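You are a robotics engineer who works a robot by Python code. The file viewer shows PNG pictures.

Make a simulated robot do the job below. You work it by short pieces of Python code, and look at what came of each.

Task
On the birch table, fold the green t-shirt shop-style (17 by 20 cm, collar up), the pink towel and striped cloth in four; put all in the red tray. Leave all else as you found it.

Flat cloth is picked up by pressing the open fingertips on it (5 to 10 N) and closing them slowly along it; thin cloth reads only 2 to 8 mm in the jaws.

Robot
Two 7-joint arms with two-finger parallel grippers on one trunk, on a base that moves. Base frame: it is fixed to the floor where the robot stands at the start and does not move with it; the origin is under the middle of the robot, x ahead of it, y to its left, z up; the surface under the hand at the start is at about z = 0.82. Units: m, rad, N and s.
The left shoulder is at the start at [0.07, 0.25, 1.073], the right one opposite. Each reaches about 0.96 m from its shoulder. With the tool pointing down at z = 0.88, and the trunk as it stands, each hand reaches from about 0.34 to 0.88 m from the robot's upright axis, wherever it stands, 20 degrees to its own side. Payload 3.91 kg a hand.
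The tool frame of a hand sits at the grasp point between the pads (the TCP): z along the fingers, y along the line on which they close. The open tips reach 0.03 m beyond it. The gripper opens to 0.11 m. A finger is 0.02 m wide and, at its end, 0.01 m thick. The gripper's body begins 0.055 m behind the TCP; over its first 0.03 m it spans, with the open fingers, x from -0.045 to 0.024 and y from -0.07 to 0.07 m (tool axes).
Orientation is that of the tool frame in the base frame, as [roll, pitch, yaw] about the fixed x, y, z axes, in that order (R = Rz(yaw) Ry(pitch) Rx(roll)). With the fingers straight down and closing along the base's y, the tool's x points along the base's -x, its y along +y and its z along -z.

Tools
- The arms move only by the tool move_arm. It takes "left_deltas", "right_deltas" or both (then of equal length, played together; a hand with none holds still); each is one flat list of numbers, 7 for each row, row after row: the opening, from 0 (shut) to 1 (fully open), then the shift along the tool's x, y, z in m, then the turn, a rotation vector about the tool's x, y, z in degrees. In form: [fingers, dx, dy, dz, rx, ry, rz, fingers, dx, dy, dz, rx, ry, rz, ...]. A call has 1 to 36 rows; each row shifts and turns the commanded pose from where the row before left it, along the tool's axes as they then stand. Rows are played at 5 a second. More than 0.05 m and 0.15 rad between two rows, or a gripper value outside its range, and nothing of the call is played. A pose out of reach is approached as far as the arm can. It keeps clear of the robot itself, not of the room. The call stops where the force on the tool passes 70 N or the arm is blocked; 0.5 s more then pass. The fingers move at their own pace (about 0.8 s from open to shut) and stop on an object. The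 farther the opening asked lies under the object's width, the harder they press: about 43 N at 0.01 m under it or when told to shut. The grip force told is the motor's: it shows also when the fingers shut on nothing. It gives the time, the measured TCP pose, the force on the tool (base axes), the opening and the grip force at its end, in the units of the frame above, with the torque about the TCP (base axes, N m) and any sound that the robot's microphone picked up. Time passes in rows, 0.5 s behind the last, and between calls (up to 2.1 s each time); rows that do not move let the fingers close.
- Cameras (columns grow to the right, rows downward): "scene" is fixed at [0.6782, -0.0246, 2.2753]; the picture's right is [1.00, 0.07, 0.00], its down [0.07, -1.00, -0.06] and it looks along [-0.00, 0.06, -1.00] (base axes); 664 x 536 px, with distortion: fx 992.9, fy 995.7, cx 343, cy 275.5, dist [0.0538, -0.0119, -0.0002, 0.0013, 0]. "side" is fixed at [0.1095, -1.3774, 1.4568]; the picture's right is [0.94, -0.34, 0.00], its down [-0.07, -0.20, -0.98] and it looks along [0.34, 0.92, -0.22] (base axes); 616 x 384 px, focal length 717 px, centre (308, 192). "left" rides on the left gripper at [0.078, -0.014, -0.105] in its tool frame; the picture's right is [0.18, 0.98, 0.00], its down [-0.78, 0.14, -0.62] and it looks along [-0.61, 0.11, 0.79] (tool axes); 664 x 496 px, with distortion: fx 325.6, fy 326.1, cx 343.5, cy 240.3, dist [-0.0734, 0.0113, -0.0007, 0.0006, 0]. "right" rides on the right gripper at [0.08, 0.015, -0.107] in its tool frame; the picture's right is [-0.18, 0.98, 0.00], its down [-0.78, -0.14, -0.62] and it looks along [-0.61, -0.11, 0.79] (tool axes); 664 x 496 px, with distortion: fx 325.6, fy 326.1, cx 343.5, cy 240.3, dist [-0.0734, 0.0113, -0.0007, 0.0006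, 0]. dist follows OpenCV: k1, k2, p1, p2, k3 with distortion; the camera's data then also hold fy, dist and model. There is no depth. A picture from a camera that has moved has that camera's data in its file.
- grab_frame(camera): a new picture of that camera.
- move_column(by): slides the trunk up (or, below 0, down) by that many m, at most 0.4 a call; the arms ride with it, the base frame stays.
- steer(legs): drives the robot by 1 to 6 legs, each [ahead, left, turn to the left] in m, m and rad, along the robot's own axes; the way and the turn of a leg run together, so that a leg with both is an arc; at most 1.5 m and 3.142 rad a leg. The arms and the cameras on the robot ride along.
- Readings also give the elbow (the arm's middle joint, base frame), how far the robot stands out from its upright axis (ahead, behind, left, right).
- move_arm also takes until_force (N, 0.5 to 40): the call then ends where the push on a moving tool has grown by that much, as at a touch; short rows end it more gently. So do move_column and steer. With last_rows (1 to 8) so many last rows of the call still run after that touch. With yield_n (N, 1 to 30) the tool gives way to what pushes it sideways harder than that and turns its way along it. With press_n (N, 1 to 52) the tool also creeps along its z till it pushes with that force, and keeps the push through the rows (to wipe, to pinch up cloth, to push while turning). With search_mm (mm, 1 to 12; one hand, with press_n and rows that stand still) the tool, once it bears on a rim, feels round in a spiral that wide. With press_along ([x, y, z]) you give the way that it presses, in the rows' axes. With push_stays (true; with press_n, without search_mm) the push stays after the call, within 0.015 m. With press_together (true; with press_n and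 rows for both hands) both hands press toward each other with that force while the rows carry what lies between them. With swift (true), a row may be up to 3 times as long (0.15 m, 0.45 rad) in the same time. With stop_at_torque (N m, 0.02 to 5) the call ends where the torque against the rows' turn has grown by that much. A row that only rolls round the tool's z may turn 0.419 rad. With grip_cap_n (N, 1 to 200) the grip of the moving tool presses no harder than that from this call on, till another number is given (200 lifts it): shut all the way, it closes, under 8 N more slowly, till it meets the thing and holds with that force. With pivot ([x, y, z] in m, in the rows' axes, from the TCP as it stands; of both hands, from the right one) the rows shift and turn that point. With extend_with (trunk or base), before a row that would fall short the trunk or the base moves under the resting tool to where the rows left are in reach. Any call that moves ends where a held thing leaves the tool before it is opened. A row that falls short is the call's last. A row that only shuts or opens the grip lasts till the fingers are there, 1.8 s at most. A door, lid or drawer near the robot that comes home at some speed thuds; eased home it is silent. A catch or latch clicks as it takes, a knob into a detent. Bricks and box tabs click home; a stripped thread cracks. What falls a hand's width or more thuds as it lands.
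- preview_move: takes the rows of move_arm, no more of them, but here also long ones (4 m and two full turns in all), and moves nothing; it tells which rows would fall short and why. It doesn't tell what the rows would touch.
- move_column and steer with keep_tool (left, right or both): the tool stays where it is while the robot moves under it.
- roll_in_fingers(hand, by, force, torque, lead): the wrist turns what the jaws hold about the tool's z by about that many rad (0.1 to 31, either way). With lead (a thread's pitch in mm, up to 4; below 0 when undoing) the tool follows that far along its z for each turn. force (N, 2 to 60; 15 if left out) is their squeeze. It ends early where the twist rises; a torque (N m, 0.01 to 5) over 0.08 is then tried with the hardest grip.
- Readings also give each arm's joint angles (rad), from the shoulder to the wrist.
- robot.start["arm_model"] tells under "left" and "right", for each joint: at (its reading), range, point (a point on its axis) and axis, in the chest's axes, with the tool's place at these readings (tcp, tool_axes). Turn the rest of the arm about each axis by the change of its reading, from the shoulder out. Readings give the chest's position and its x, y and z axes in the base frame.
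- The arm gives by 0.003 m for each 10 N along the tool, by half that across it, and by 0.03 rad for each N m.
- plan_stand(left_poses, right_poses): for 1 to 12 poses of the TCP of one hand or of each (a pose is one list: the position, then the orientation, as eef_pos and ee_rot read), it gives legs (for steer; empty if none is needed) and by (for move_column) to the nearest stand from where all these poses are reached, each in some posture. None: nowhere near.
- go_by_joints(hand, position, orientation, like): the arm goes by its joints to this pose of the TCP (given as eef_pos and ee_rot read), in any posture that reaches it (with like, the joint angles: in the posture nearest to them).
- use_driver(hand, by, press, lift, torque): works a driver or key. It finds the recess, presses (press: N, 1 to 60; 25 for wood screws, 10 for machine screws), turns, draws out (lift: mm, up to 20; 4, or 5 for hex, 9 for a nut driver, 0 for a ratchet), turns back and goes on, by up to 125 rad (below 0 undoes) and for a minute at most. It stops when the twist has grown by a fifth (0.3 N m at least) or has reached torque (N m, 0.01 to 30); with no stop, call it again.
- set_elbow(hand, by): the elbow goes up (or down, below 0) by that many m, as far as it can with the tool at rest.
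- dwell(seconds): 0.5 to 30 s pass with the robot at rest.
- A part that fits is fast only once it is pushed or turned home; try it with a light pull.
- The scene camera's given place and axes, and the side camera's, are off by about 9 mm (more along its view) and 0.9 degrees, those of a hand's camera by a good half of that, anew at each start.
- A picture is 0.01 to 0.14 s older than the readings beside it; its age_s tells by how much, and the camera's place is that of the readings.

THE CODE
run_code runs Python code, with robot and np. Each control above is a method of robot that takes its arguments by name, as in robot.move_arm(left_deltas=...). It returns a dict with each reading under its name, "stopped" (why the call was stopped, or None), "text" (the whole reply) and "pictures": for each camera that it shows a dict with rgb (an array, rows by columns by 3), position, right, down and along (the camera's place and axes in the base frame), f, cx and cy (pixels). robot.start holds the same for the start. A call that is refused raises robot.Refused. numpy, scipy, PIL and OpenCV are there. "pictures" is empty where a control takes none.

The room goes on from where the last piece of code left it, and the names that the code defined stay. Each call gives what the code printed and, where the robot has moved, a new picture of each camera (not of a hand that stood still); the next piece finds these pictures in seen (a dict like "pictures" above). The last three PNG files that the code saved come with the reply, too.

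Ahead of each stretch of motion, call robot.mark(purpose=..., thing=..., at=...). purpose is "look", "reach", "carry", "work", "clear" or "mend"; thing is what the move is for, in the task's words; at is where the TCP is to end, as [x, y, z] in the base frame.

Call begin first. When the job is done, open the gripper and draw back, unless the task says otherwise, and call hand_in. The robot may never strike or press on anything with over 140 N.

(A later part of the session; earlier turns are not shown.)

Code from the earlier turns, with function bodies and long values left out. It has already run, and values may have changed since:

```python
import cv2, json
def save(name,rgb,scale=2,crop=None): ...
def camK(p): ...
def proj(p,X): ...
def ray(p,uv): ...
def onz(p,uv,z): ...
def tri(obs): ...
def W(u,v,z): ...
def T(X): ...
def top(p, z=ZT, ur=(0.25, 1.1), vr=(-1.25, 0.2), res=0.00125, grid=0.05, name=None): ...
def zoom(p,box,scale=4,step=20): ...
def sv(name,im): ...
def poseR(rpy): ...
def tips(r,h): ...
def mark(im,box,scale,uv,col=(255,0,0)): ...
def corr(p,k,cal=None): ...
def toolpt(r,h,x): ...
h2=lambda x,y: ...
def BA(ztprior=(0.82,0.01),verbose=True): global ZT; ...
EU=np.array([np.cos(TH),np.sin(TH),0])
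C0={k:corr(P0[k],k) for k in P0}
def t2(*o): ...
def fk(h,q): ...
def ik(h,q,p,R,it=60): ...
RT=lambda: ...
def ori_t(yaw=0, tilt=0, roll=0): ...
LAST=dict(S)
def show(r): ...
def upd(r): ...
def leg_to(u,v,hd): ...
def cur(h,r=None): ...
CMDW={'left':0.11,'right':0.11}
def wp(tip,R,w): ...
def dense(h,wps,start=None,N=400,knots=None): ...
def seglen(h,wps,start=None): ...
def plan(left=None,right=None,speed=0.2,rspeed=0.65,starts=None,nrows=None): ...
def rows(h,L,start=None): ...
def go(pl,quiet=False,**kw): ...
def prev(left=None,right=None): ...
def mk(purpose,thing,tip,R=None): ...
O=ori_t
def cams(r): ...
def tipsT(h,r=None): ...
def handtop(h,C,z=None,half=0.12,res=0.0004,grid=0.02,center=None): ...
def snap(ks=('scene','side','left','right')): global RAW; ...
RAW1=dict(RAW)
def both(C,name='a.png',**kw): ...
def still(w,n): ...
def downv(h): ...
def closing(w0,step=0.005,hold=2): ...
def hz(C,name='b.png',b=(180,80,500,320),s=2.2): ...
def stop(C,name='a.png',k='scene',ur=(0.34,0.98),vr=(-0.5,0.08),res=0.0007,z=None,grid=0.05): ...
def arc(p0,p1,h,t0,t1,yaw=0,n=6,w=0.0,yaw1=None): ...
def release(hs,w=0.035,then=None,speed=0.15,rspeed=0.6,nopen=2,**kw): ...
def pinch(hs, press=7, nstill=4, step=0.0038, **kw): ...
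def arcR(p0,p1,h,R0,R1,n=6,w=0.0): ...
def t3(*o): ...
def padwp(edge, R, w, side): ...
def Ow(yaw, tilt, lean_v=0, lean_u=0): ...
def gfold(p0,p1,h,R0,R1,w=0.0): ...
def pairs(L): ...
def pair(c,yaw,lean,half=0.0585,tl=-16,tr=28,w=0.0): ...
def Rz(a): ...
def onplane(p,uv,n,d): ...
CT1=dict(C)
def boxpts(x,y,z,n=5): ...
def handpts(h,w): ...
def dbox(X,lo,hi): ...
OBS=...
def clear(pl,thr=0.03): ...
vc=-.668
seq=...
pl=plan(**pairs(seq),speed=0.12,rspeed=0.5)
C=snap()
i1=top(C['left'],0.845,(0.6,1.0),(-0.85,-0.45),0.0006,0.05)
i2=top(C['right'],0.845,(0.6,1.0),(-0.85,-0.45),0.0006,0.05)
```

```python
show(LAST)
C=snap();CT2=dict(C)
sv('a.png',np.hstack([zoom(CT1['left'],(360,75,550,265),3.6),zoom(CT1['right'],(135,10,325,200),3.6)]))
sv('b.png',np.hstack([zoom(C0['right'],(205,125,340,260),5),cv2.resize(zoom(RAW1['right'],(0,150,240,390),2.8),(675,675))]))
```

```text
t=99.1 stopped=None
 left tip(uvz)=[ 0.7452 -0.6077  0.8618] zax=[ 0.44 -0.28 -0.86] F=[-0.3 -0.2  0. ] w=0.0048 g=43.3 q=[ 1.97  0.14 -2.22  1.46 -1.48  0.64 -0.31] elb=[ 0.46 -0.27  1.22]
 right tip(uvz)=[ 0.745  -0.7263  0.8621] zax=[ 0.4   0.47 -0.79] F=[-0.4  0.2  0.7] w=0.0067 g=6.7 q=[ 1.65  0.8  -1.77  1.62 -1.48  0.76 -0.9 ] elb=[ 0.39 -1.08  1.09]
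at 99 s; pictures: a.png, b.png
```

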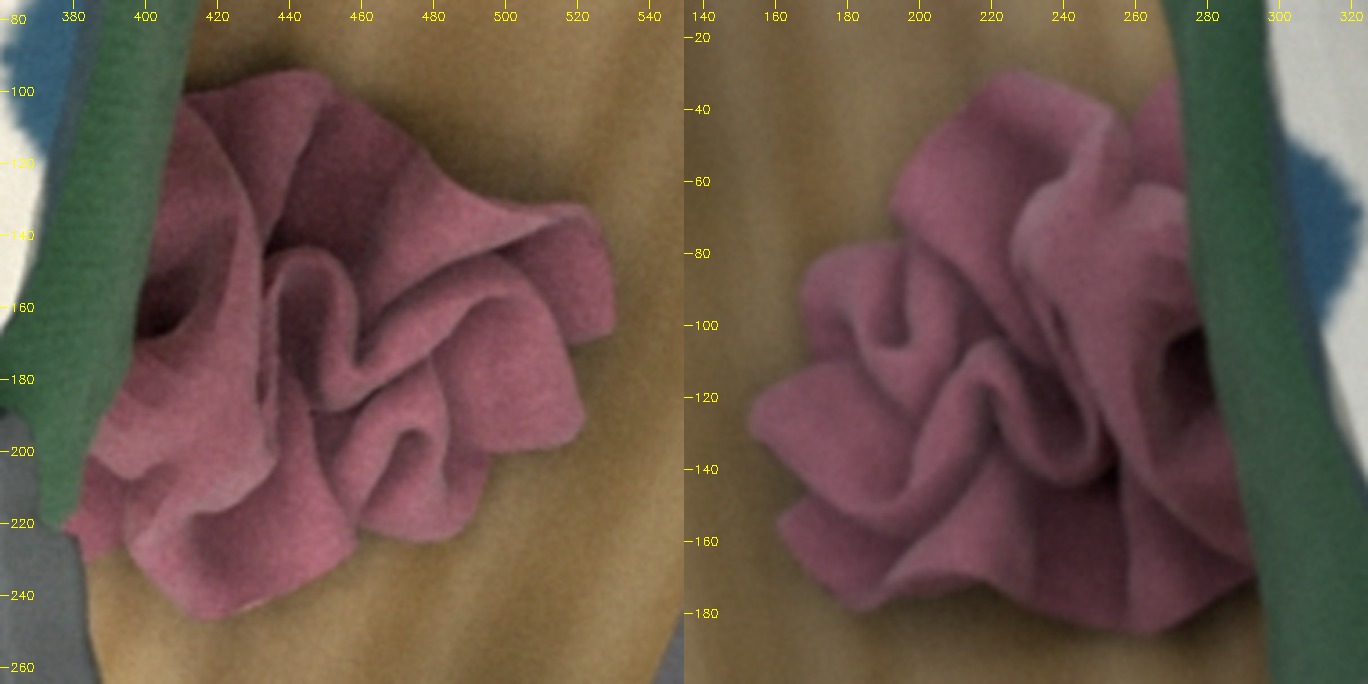

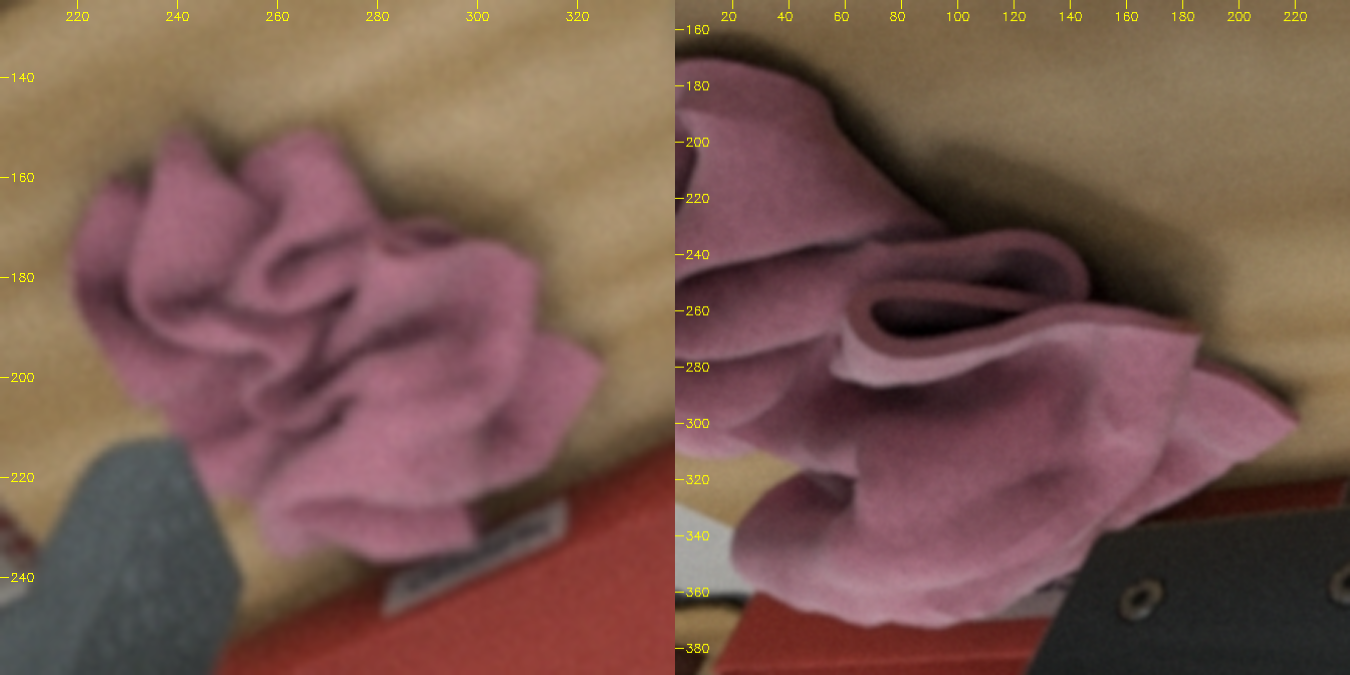

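```python
a0=pair((0.742,vc,.863),90,26,0.060,w=.03);a1=pair((0.738,vc,.866),90,24,0.060,w=.034)
st={'left':a1[0][:2],'right':a1[1][:2]};CMDW.update(left=.034,right=.034)
seq=[pair((0.718,vc+.003,.905),90,18,0.060,w=.036),pair((0.66,-.645,.98),90,8,0.064,tl=-20,w=.06),pair((0.555,-.60,1.0),90,0,0.07,tl=-25,w=.09)]
pl=plan(**pairs(seq),speed=0.17,rspeed=0.5,starts=st)
pl={'left':[a0[0],a0[0],a1[0]]+pl['left'],'right':[a0[1],a0[1],a1[1]]+pl['right']}
clear(pl)
mk('clear','green t-shirt',seq[-1][0][0],seq[-1][0][1])
r=go(pl);C=snap();CT3=dict(C)
i1=top(C['left'],0.84,(0.42,0.96),(-0.8,-0.42),0.0006,0.05);i2=top(C['right'],0.84,(0.42,0.96),(-0.8,-0.42),0.0006,0.05)
sv('a.png',np.hstack([i1,i2]))
```

```text
left {'trayN': (0.022, 1)}
right {'trayN': (0.02, 0), 'trayR': (0.012, 1)}
hands 0.024 3
rows 13
t=103.2 stopped=None
 left tip(uvz)=[ 0.5552 -0.5302  1.0004] zax=[ 0.01 -0.42 -0.91] F=[-0.4  0.2  0. ] w=0.0902 g=0.0 q=[ 2.13  0.57 -1.93  1.86 -0.94  1.01 -0.47] elb=[ 0.39 -0.11  1.25]
 right tip(uvz)=[ 0.5549 -0.6689  0.9996] zax=[ 0.    0.47 -0.88] F=[-0.1  0.1  0.6] w=0.0906 g=0.0 q=[ 1.92  0.83 -1.68  1.92 -1.07  1.2  -0.51] elb=[ 0.36 -1.09  1.17]
 err left [ 0.2 -0.2  0.4] 0.4
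 err right [-0.1  1.1 -0.4] 0.3
["left joints allow a turn about the tool's z of: [2.618, -4.014]", "right joints allow a turn about the tool's z of: [4.014, -2.618]"]
at 103 s; pictures: scene, right, left, side, a.png
```

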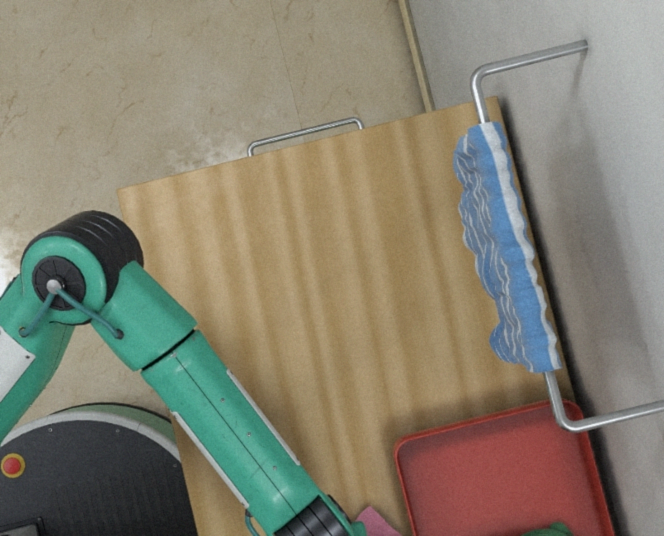

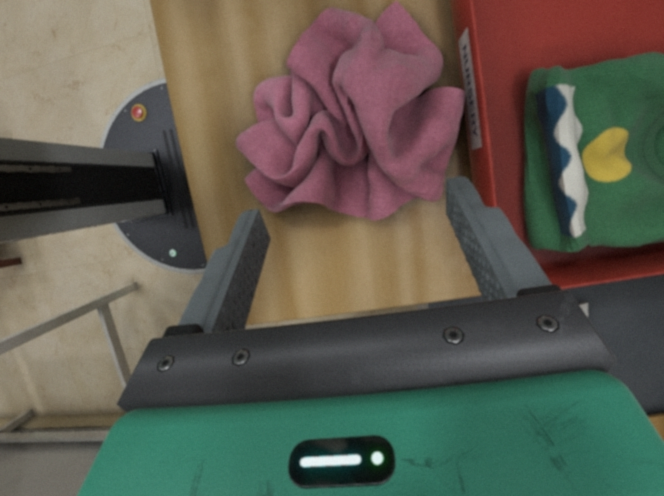

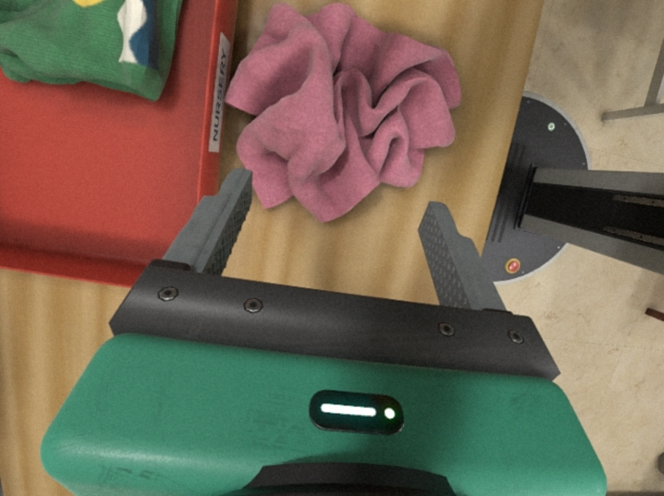

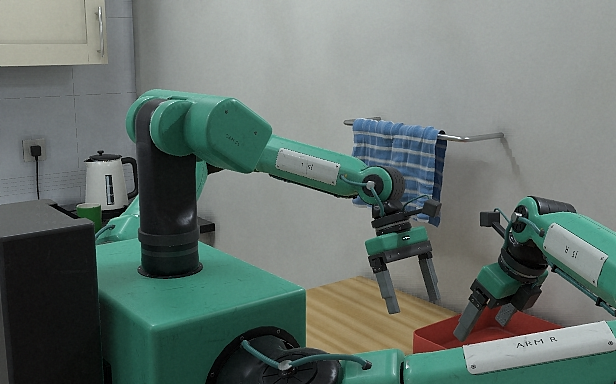

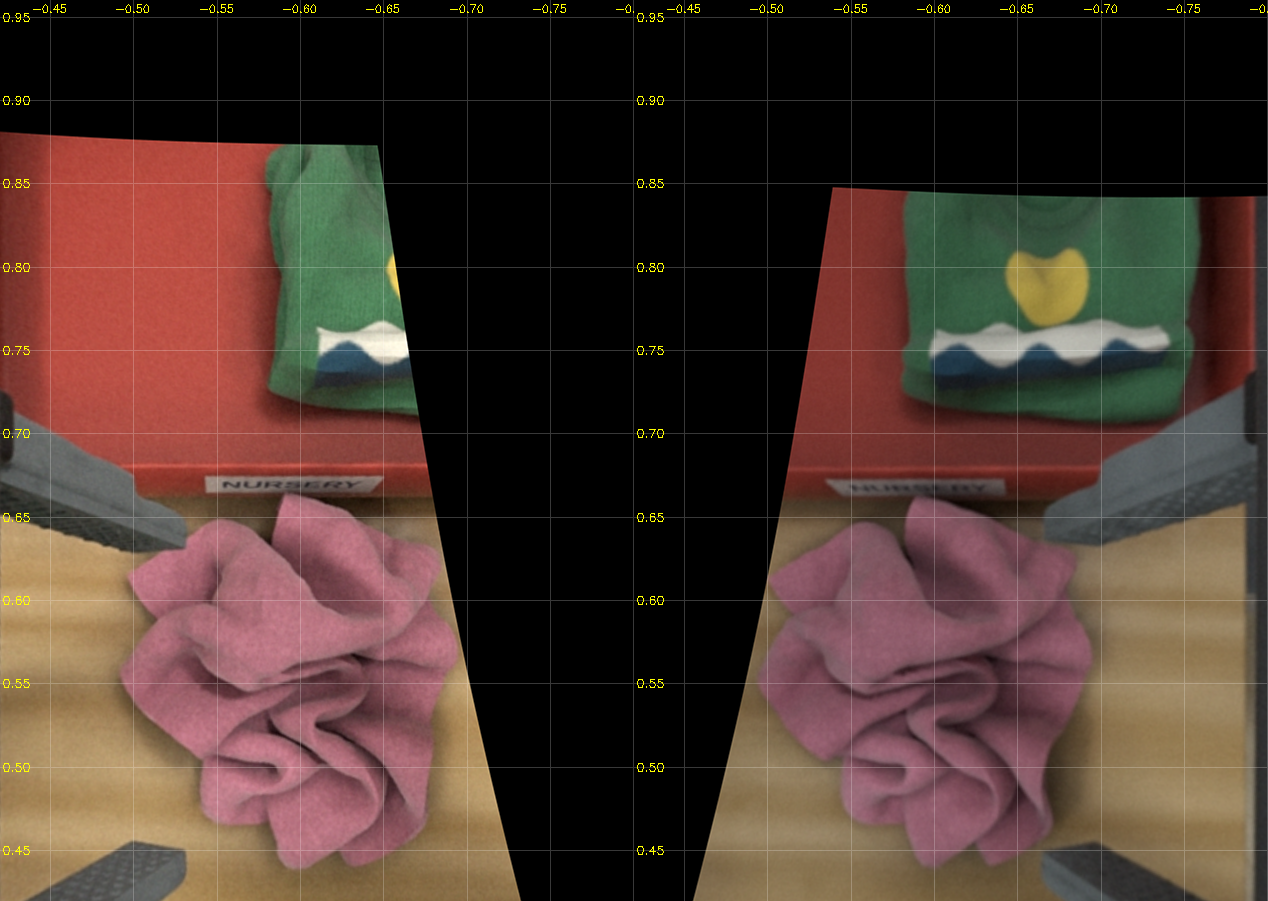

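```python
def enh(im,lo=2,hi=99.5):
    g=im.astype(float);m=(g[...,0]>g[...,1]*1.25)&(g[...,2]>g[...,1]*1.05)
    a,b=np.percentile(g[m][:,0],[lo,hi]);o=np.clip((g-a*0.5)/(b-a*0.5),0,1)*255
    return o.astype(np.uint8)
sv('a.png',enh(zoom(C['left'],(215,0,475,235),4.5)))
sv('b.png',enh(zoom(C['right'],(225,0,485,235),4.5)))
print('ridge',t3(('left',[124,20]),('right',[556,112])))
```

```text
ridge (array([ 0.7177, -0.6272,  0.9011]), array([0.0068, 0.0068]))
at 103 s; pictures: a.png, b.png
```

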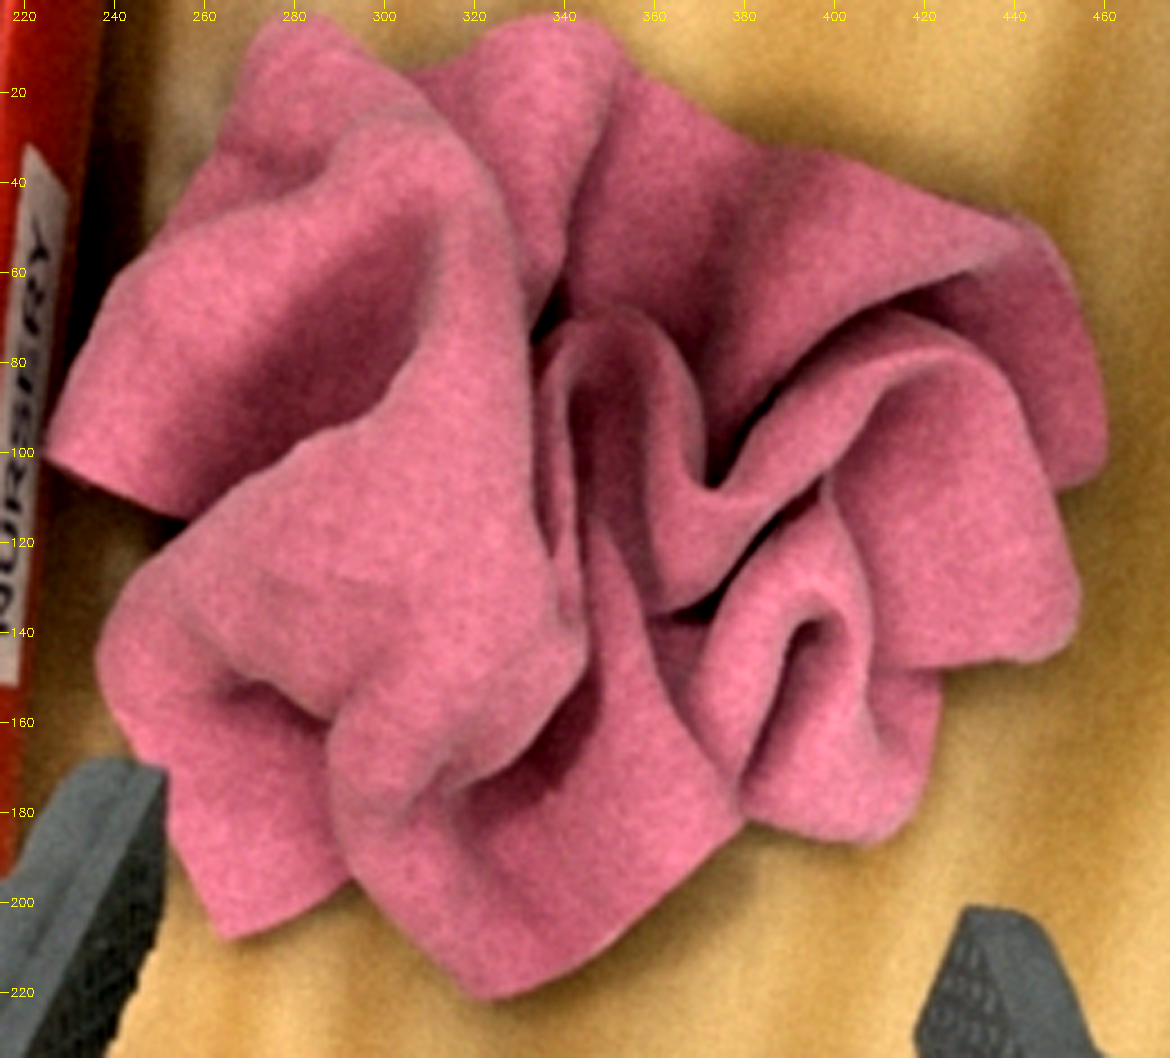

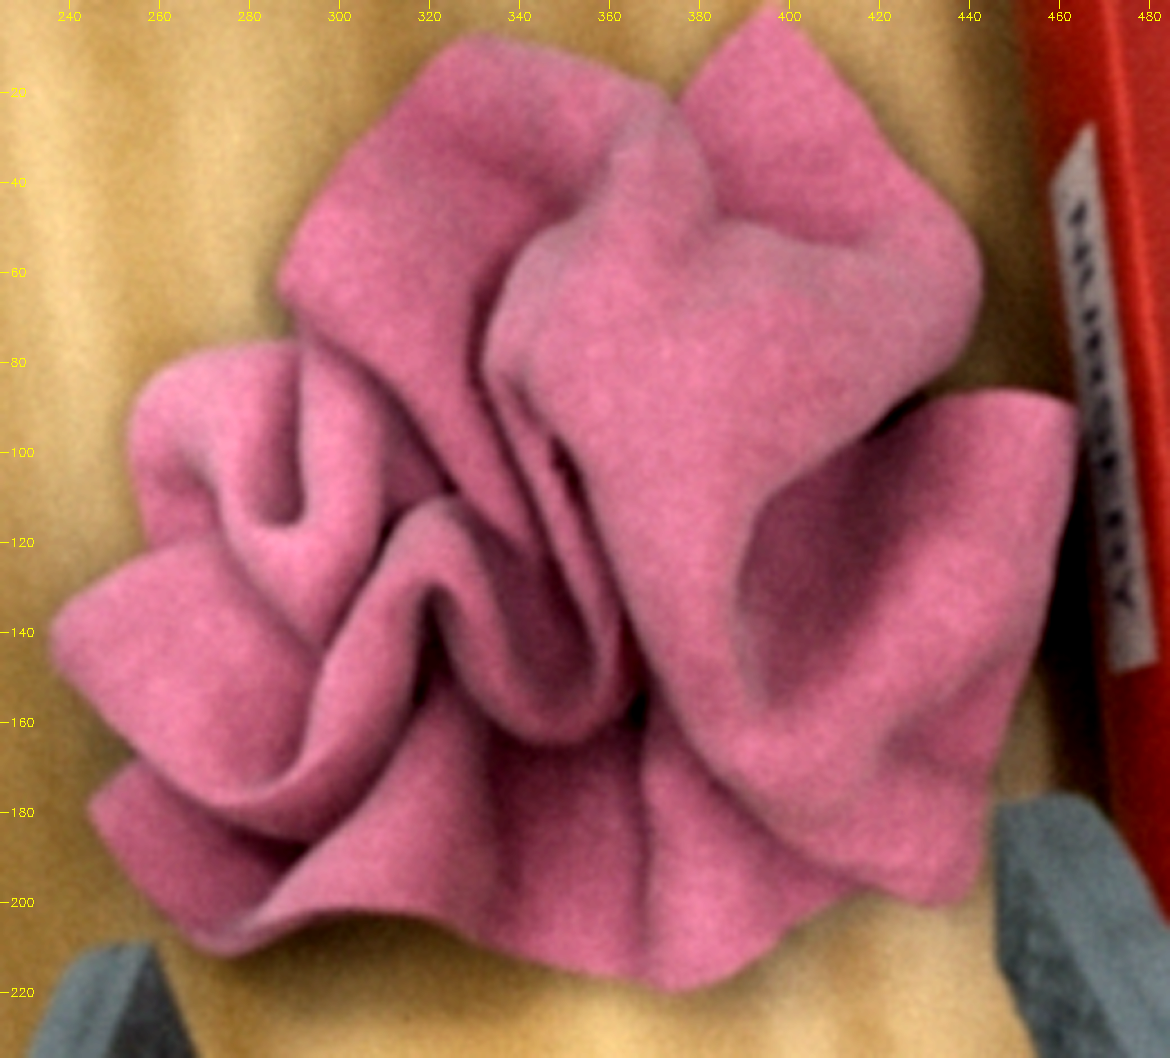

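```python
cand={'A':([265,208],[396,0]),'F':([323,221],[331,7]),'G':([380,182],[286,63]),'H':([412,186],[254,88]),'I':([453,142],[236,141]),'B':([460,103],[244,179]),'crest':([443,50],[273,212]),'J':([340,3],[377,219]),'D':([282,3],[438,199]),'C':([225,101],[464,90])}
TP={}
R1c=corr(RAW1['right'],'right')
im=zoom(R1c,(0,150,240,390),3.5)
for k,(a,b) in cand.items():
    X,e=tri([(C['left'],a),(C['right'],b)]);TP[k]=T(X);print(k,T(X),np.round(e,4))
    u,v=proj(R1c,X)[0];cv2.putText(im,k,(int(u*3.5),int((v-150)*3.5)),0,0.7,(255,255,0),2);cv2.circle(im,(int(u*3.5),int((v-150)*3.5)),3,(0,255,0),-1)
sv('a.png',im)
sv('b.png',np.hstack([enh(zoom(CT2['left'],(464,70,664,496),2)),enh(zoom(CT2['right'],(0,0,200,426),2))]))
```

```text
A [ 0.6152 -0.4949  0.8296] [0.0003 0.0003]
F [ 0.5544 -0.4919  0.8357] [0.0002 0.0002]
G [ 0.508  -0.5413  0.8585] [0.0003 0.0003]
H [ 0.4624 -0.542   0.8149] [0.0011 0.0011]
I [ 0.4364 -0.5938  0.8316] [0.0009 0.0009]
B [ 0.4372 -0.6327  0.8313] [0.0003 0.0003]
crest [ 0.47   -0.67    0.8522] [0.0021 0.0021]
J [ 0.5689 -0.694   0.8402] [0.0029 0.0029]
D [ 0.6249 -0.6838  0.8405] [0.0017 0.0017]
C [ 0.6614 -0.5899  0.8456] [0.0004 0.0004]
at 103 s; pictures: a.png, b.png
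```

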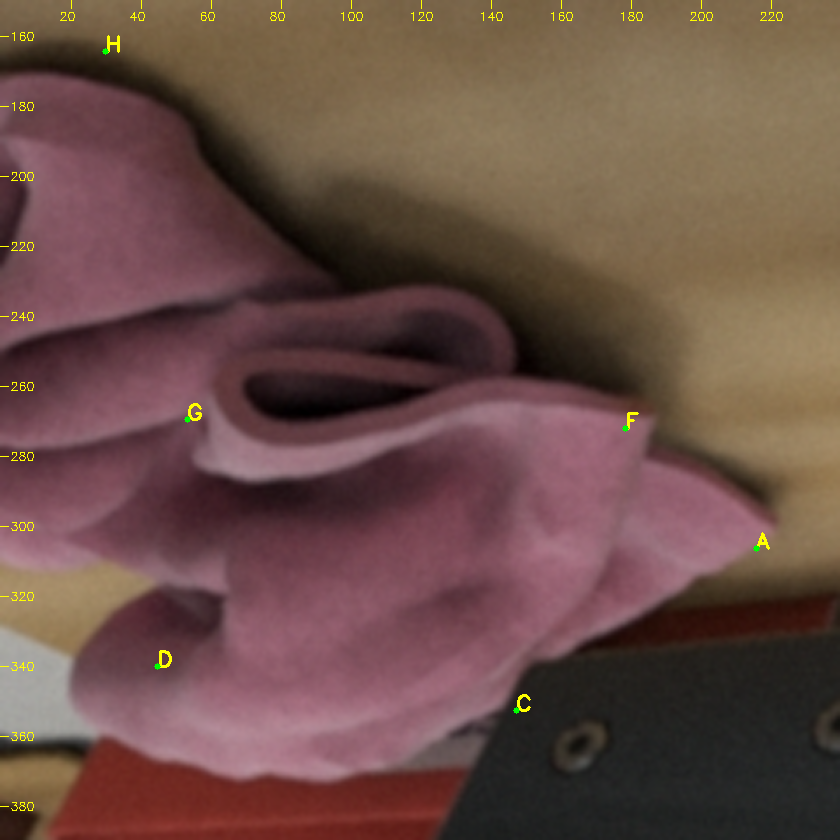

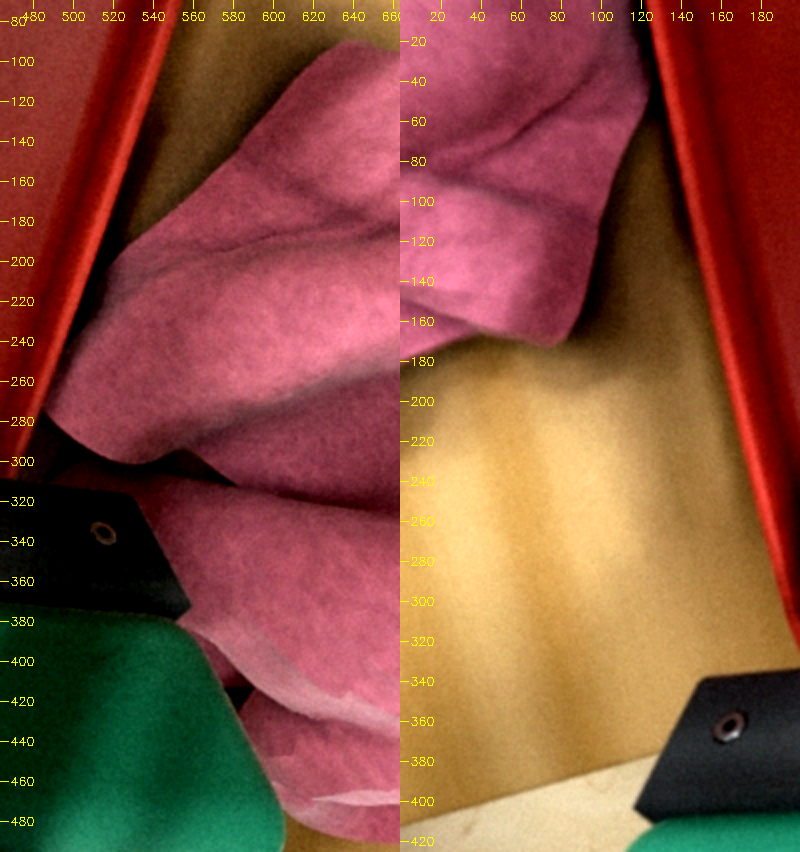

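```python
sv('a.png',np.hstack([zoom(C['left'],(0,0,200,120),4),zoom(C['right'],(510,40,664,160),4)]))
RA=Ow(0,12,-30)
pre=padwp((0.616,-.484,.8295),RA,.04,1);end=padwp((0.613,-.516,.8295),RA,.004,1)
clear({'left':[pre,end]},0.04)
prev(left=[wp((0.60,-.48,.90),Ow(10,5,-28),.045),pre,end,wp((0.58,-.48,1.0),Ow(0,10,-10),0),wp((0.55,-.46,1.30),Ow(0,30,0),0)],
     right=[wp((0.52,-.74,1.02),O(-90,-10),.06)]*5);
```

```text
left {'trayN': (0.025, 1), 'trayL': (0.025, 1), 'table(body)': (0.026, 0)}
every row is in reach
at 103 s; pictures: scene, side, a.png
```

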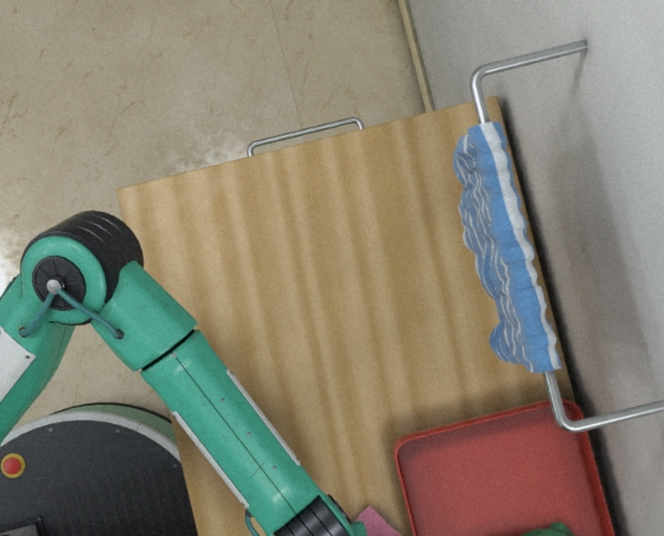

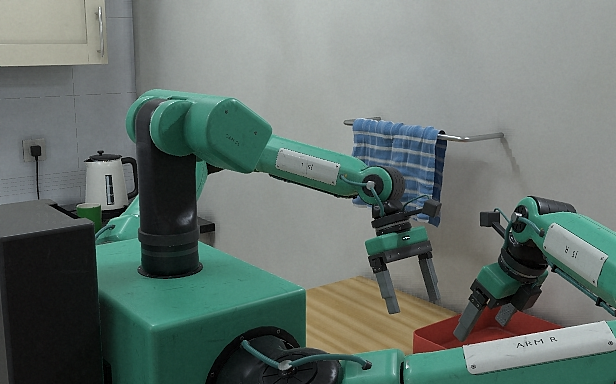

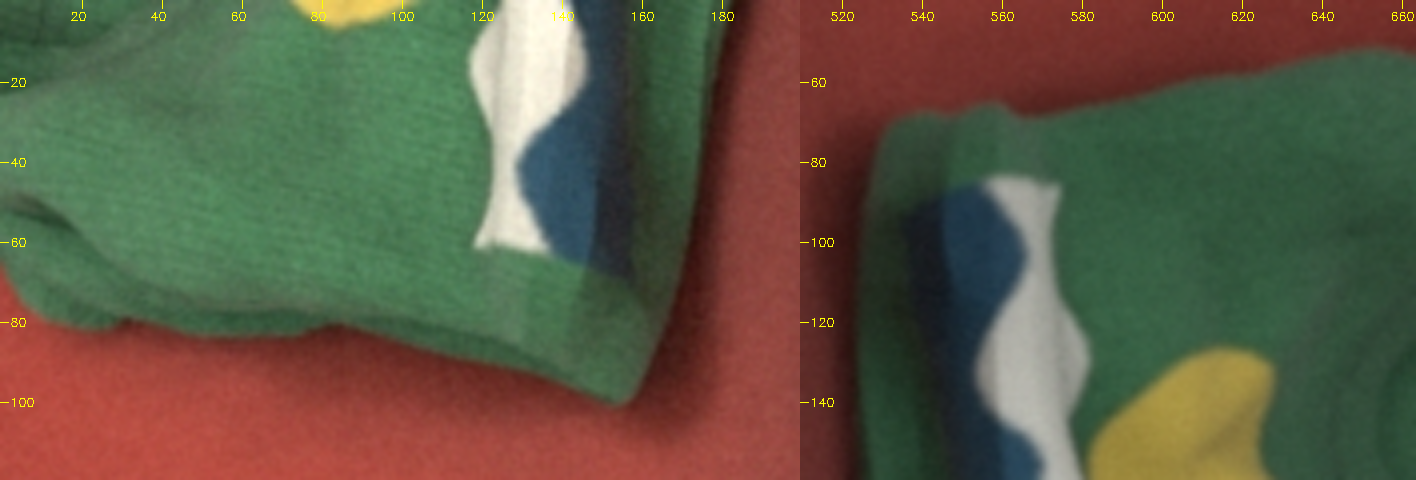

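```python
for a,b in(([137,63],[555,85]),([118,61],[575,86]),([129,41],[566,103]),([146,16],[553,132]),([117,17],[582,129]),([85,7],[616,127])): print(t3(('left',a),('right',b)))
RA=Ow(0,12,-30)
pre=padwp((0.616,-.482,.8305),RA,.04,1)
pl=plan(left=[wp((0.60,-.485,.91),Ow(25,0,-28),.05),pre],right=[wp((0.545,-.72,1.01),Ow(-90,-20),.07),wp((0.54,-.735,1.015),Ow(-90,-18),.06)],speed=0.16,rspeed=0.7)
clear(pl,0.03)
mk('reach','pink towel',pre[0],RA)
r=go(pl);C=snap();sv('a.png',enh(zoom(C['left'],(200,80,480,300),3.5)))
```

```text
(array([ 0.7259, -0.6041,  0.8763]), array([0.001, 0.001]))
(array([ 0.7483, -0.6054,  0.8652]), array([0.0007, 0.0007]))
(array([ 0.733 , -0.6196,  0.8772]), array([0.001, 0.001]))
(array([ 0.7217, -0.6408,  0.8755]), array([0.0012, 0.0012]))
(array([ 0.7547, -0.6413,  0.8601]), array([0.0006, 0.0006]))
(array([ 0.7805, -0.6441,  0.8639]), array([0.0004, 0.0004]))
left {'trayN': (0.026, 13), 'trayL': (0.026, 13), 'table(body)': (0.027, 13)}
right {}
hands 0.068 0
rows 14
t=106.7 stopped=None
 left tip(uvz)=[ 0.6157 -0.4998  0.8397] zax=[ 0.2  -0.5  -0.84] F=[-0.4  0.2  0.1] w=0.0390 g=0.1 q=[ 1.72  0.69 -1.88  1.89 -1.52  0.77 -1.92] elb=[ 0.41 -0.07  1.11]
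 right tip(uvz)=[ 0.5393 -0.7355  1.015 ] zax=[-0.    0.31 -0.95] F=[-0.1  0.   0.4] w=0.0598 g=0.0 q=[ 2.02  0.91 -1.72  1.95 -1.08  1.4  -0.54] elb=[ 0.33 -1.11  1.18]
 err left [-0.3 -0.5 -0.8] 0.5
 err right [-0.7 -0.5 -0. ] 0.1
["left joints allow a turn about the tool's z of: [1.047, -5.411]", "right joints allow a turn about the tool's z of: [3.84, -2.443]"]
at 107 s; pictures: scene, right, left, side, a.png
```

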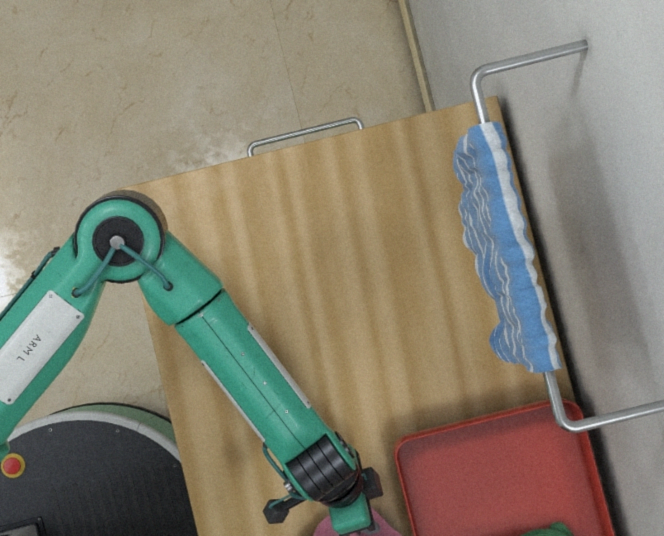

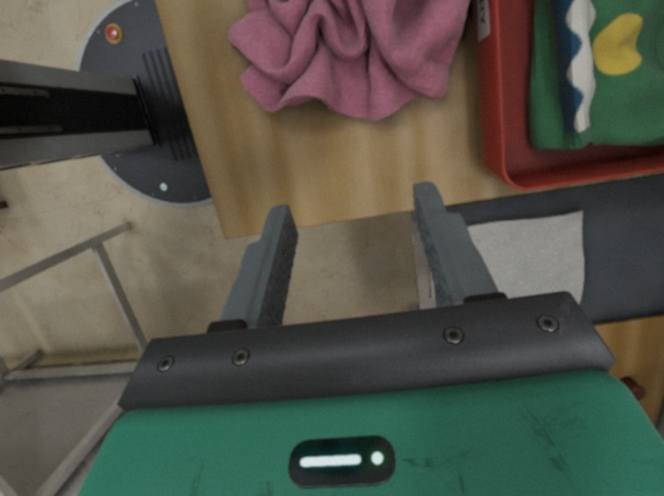

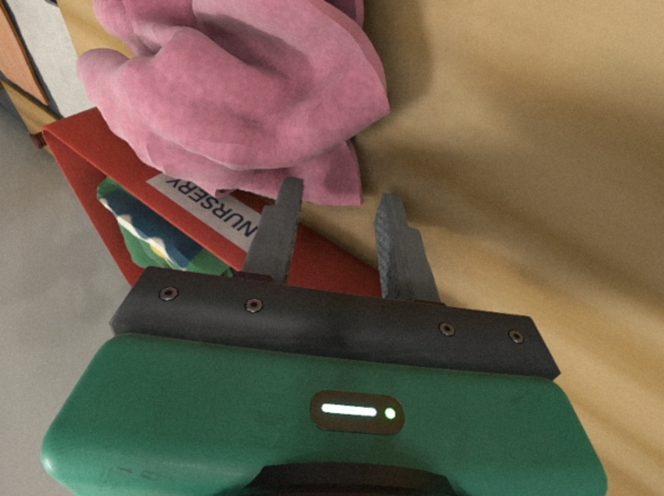

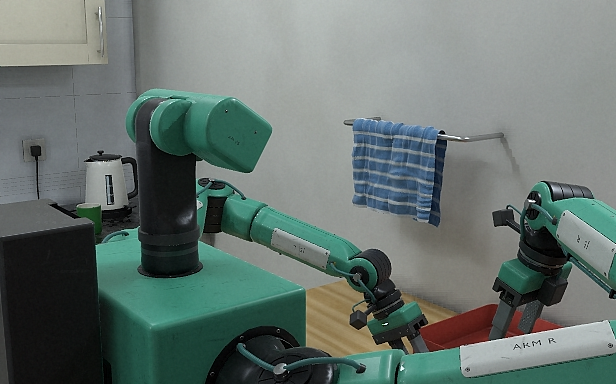

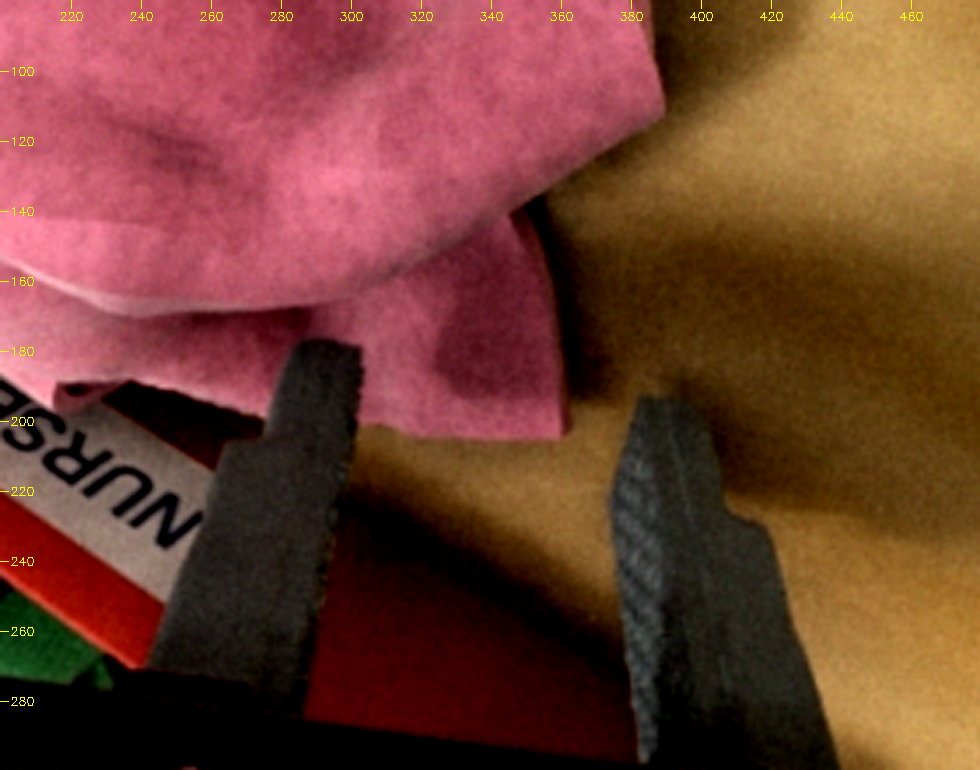

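```python
n=8;L=[]
for i in range(1,n+1):
    s=i/n
    L.append(padwp((0.616-0.003*s,-.482-0.034*s,.8285+0.0005*s*s),RA,.04*(1-s),1))
L+=[(L[-1][0],RA,0.0)]
mk('work','pink towel',L[-1][0],RA)
r=go({'left':L});C=snap();sv('a.png',enh(zoom(C['left'],(200,80,480,300),3.5)))
```

```text
rows 9
t=108.9 stopped=None
 left tip(uvz)=[ 0.6133 -0.5166  0.829 ] zax=[ 0.21 -0.49 -0.85] F=[-0.6  0.5  0.2] w=0.0000 g=33.7 q=[ 1.7   0.65 -1.89  1.88 -1.58  0.76 -1.85] elb=[ 0.42 -0.08  1.11]
 right tip(uvz)=[ 0.5393 -0.7356  1.0149] zax=[-0.    0.31 -0.95] F=[0.1 0.1 0.4] w=0.0598 g=0.0 q=[ 2.02  0.91 -1.72  1.95 -1.08  1.4  -0.54] elb=[ 0.33 -1.11  1.18]
 err left [ 0.3 -0.6  0. ] 0.2
["left joints allow a turn about the tool's z of: [1.047, -4.887]"]
at 109 s; pictures: scene, left, side, a.png
```

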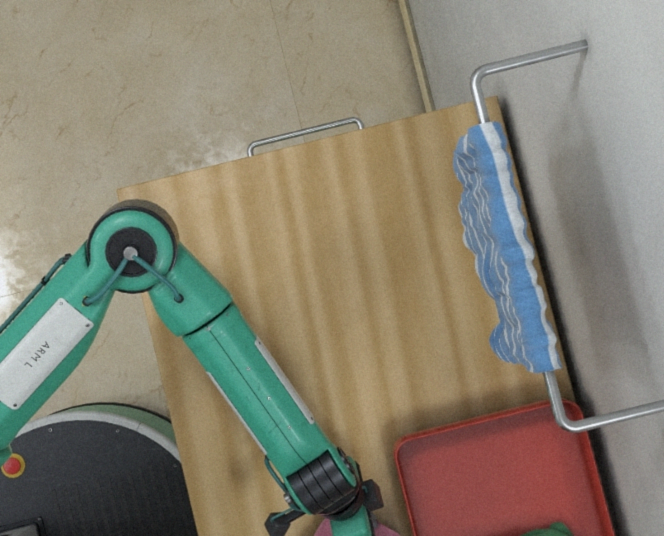

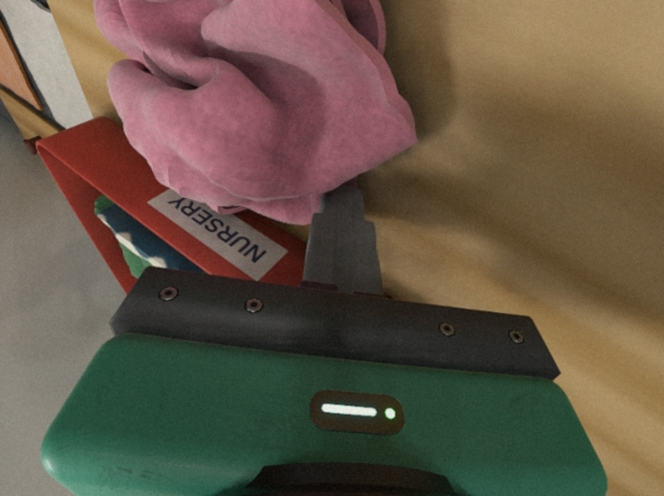

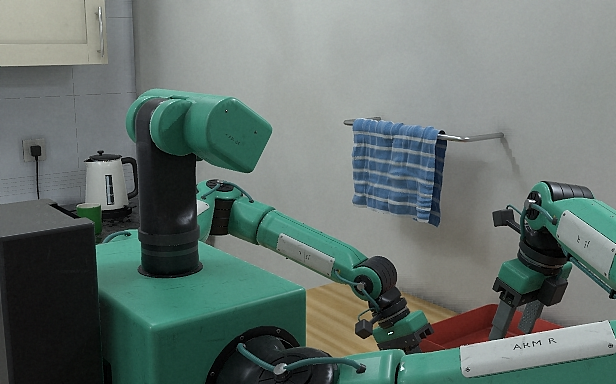

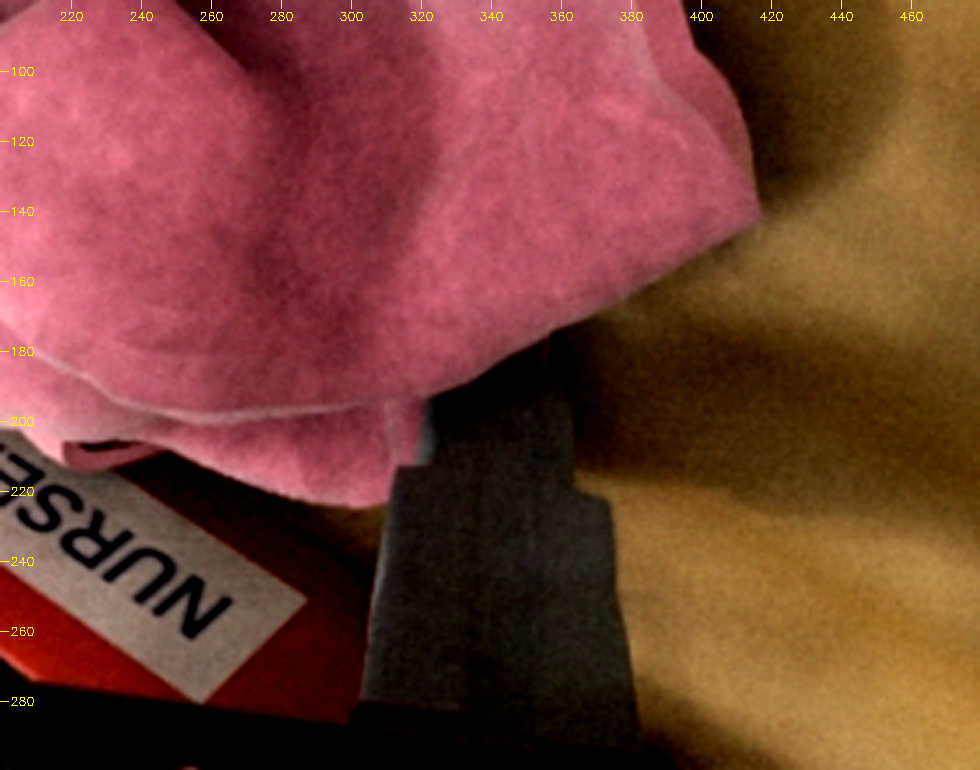

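```python
RA=Ow(0,8,0)
pl=plan(left=[wp((0.614,-.508,.842),Ow(0,11,-22),.01),wp((0.614,-.510,.852),RA,.03)],speed=0.08,rspeed=0.6)
mk('mend','pink towel',(0.614,-.51,.852),RA)
r=go(pl);C=snap();sv('a.png',np.hstack([enh(handtop('left',C,z=0.827,half=0.08,res=0.00027,grid=0.01))]))
```

```text
rows 6
t=110.7 stopped=None
 left tip(uvz)=[ 0.6135 -0.5103  0.8524] zax=[ 0.14 -0.   -0.99] F=[0.1 0.2 0.3] w=0.0310 g=0.0 q=[ 1.89  0.37 -1.97  1.74 -1.46  1.21 -1.83] elb=[ 0.45 -0.18  1.18]
 right tip(uvz)=[ 0.5395 -0.7358  1.0149] zax=[-0.    0.31 -0.95] F=[0.  0.  0.4] w=0.0598 g=0.0 q=[ 2.02  0.91 -1.71  1.94 -1.08  1.4  -0.54] elb=[ 0.33 -1.11  1.18]
 err left [-0.5 -0.3  0.4] 0.4
["left joints allow a turn about the tool's z of: [1.047, -5.061]"]
at 111 s; pictures: scene, left, side, a.png
```

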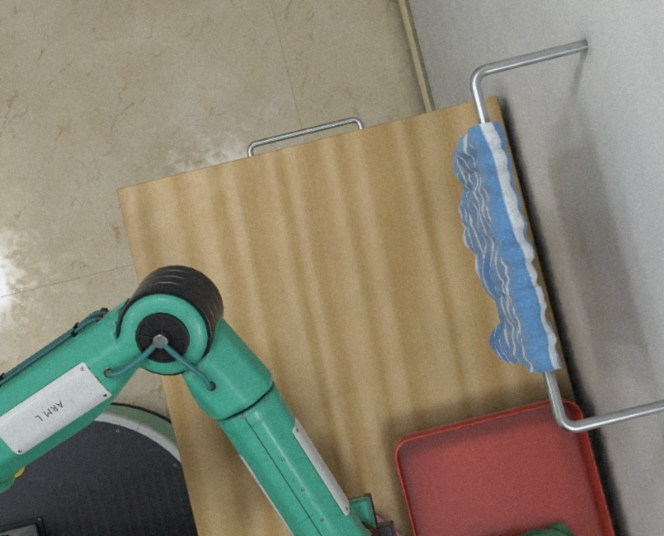

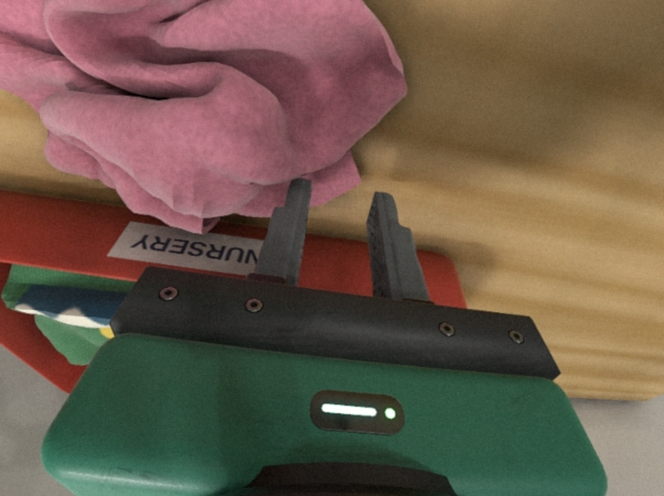

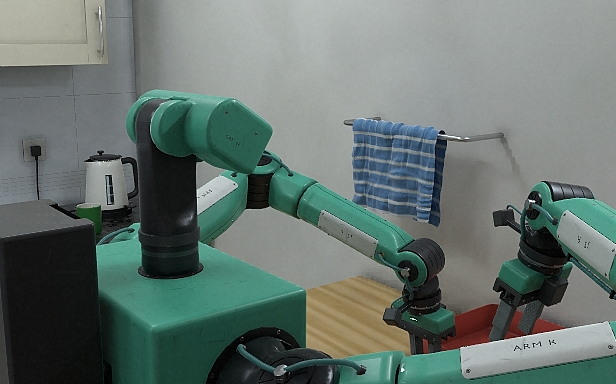

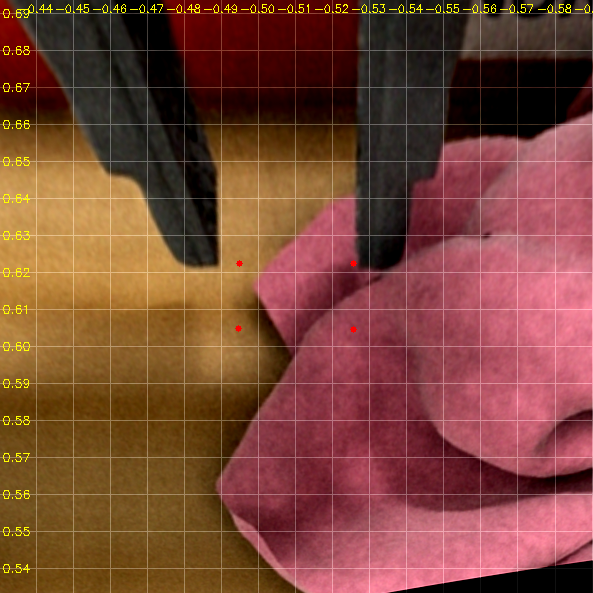

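```python
mk('mend','pink towel',(0.619,-.519,.826),RA)
go(plan(left=[wp((0.619,-.519,.829),RA,.028)],speed=0.08),quiet=True);show(LAST)
mk('work','pink towel',(0.619,-.519,.823),RA)
r=pinch({'left':0})
C=snap();sv('a.png',enh(zoom(C['left'],(200,80,480,300),3.5)))
```

```text
t=111.7 stopped=None
 left tip(uvz)=[ 0.6191 -0.5188  0.8279] zax=[ 0.14  0.   -0.99] F=[-0.2  0.2  0.3] w=0.0282 g=0.1 q=[ 1.85  0.34 -1.99  1.71 -1.49  1.19 -1.82] elb=[ 0.46 -0.19  1.17]
 right tip(uvz)=[ 0.5395 -0.7358  1.0149] zax=[-0.    0.31 -0.95] F=[ 0.1 -0.   0.2] w=0.0598 g=0.0 q=[ 2.02  0.91 -1.71  1.94 -1.08  1.4  -0.54] elb=[ 0.33 -1.11  1.18]
t=124.8 stopped=None
 left tip(uvz)=[ 0.6206 -0.5193  0.8252] zax=[ 0.14 -0.   -0.99] F=[ 1.1 -0.7  7.5] w=0.0054 g=9.2 q=[ 1.84  0.34 -1.98  1.7  -1.5   1.19 -1.82] elb=[ 0.46 -0.19  1.17]
 right tip(uvz)=[ 0.5394 -0.7361  1.015 ] zax=[-0.    0.31 -0.95] F=[-0.  -0.1  0.3] w=0.0598 g=0.1 q=[ 2.02  0.91 -1.71  1.94 -1.08  1.4  -0.54] elb=[ 0.33 -1.11  1.18]
at 125 s; pictures: scene, left, side, a.png
```

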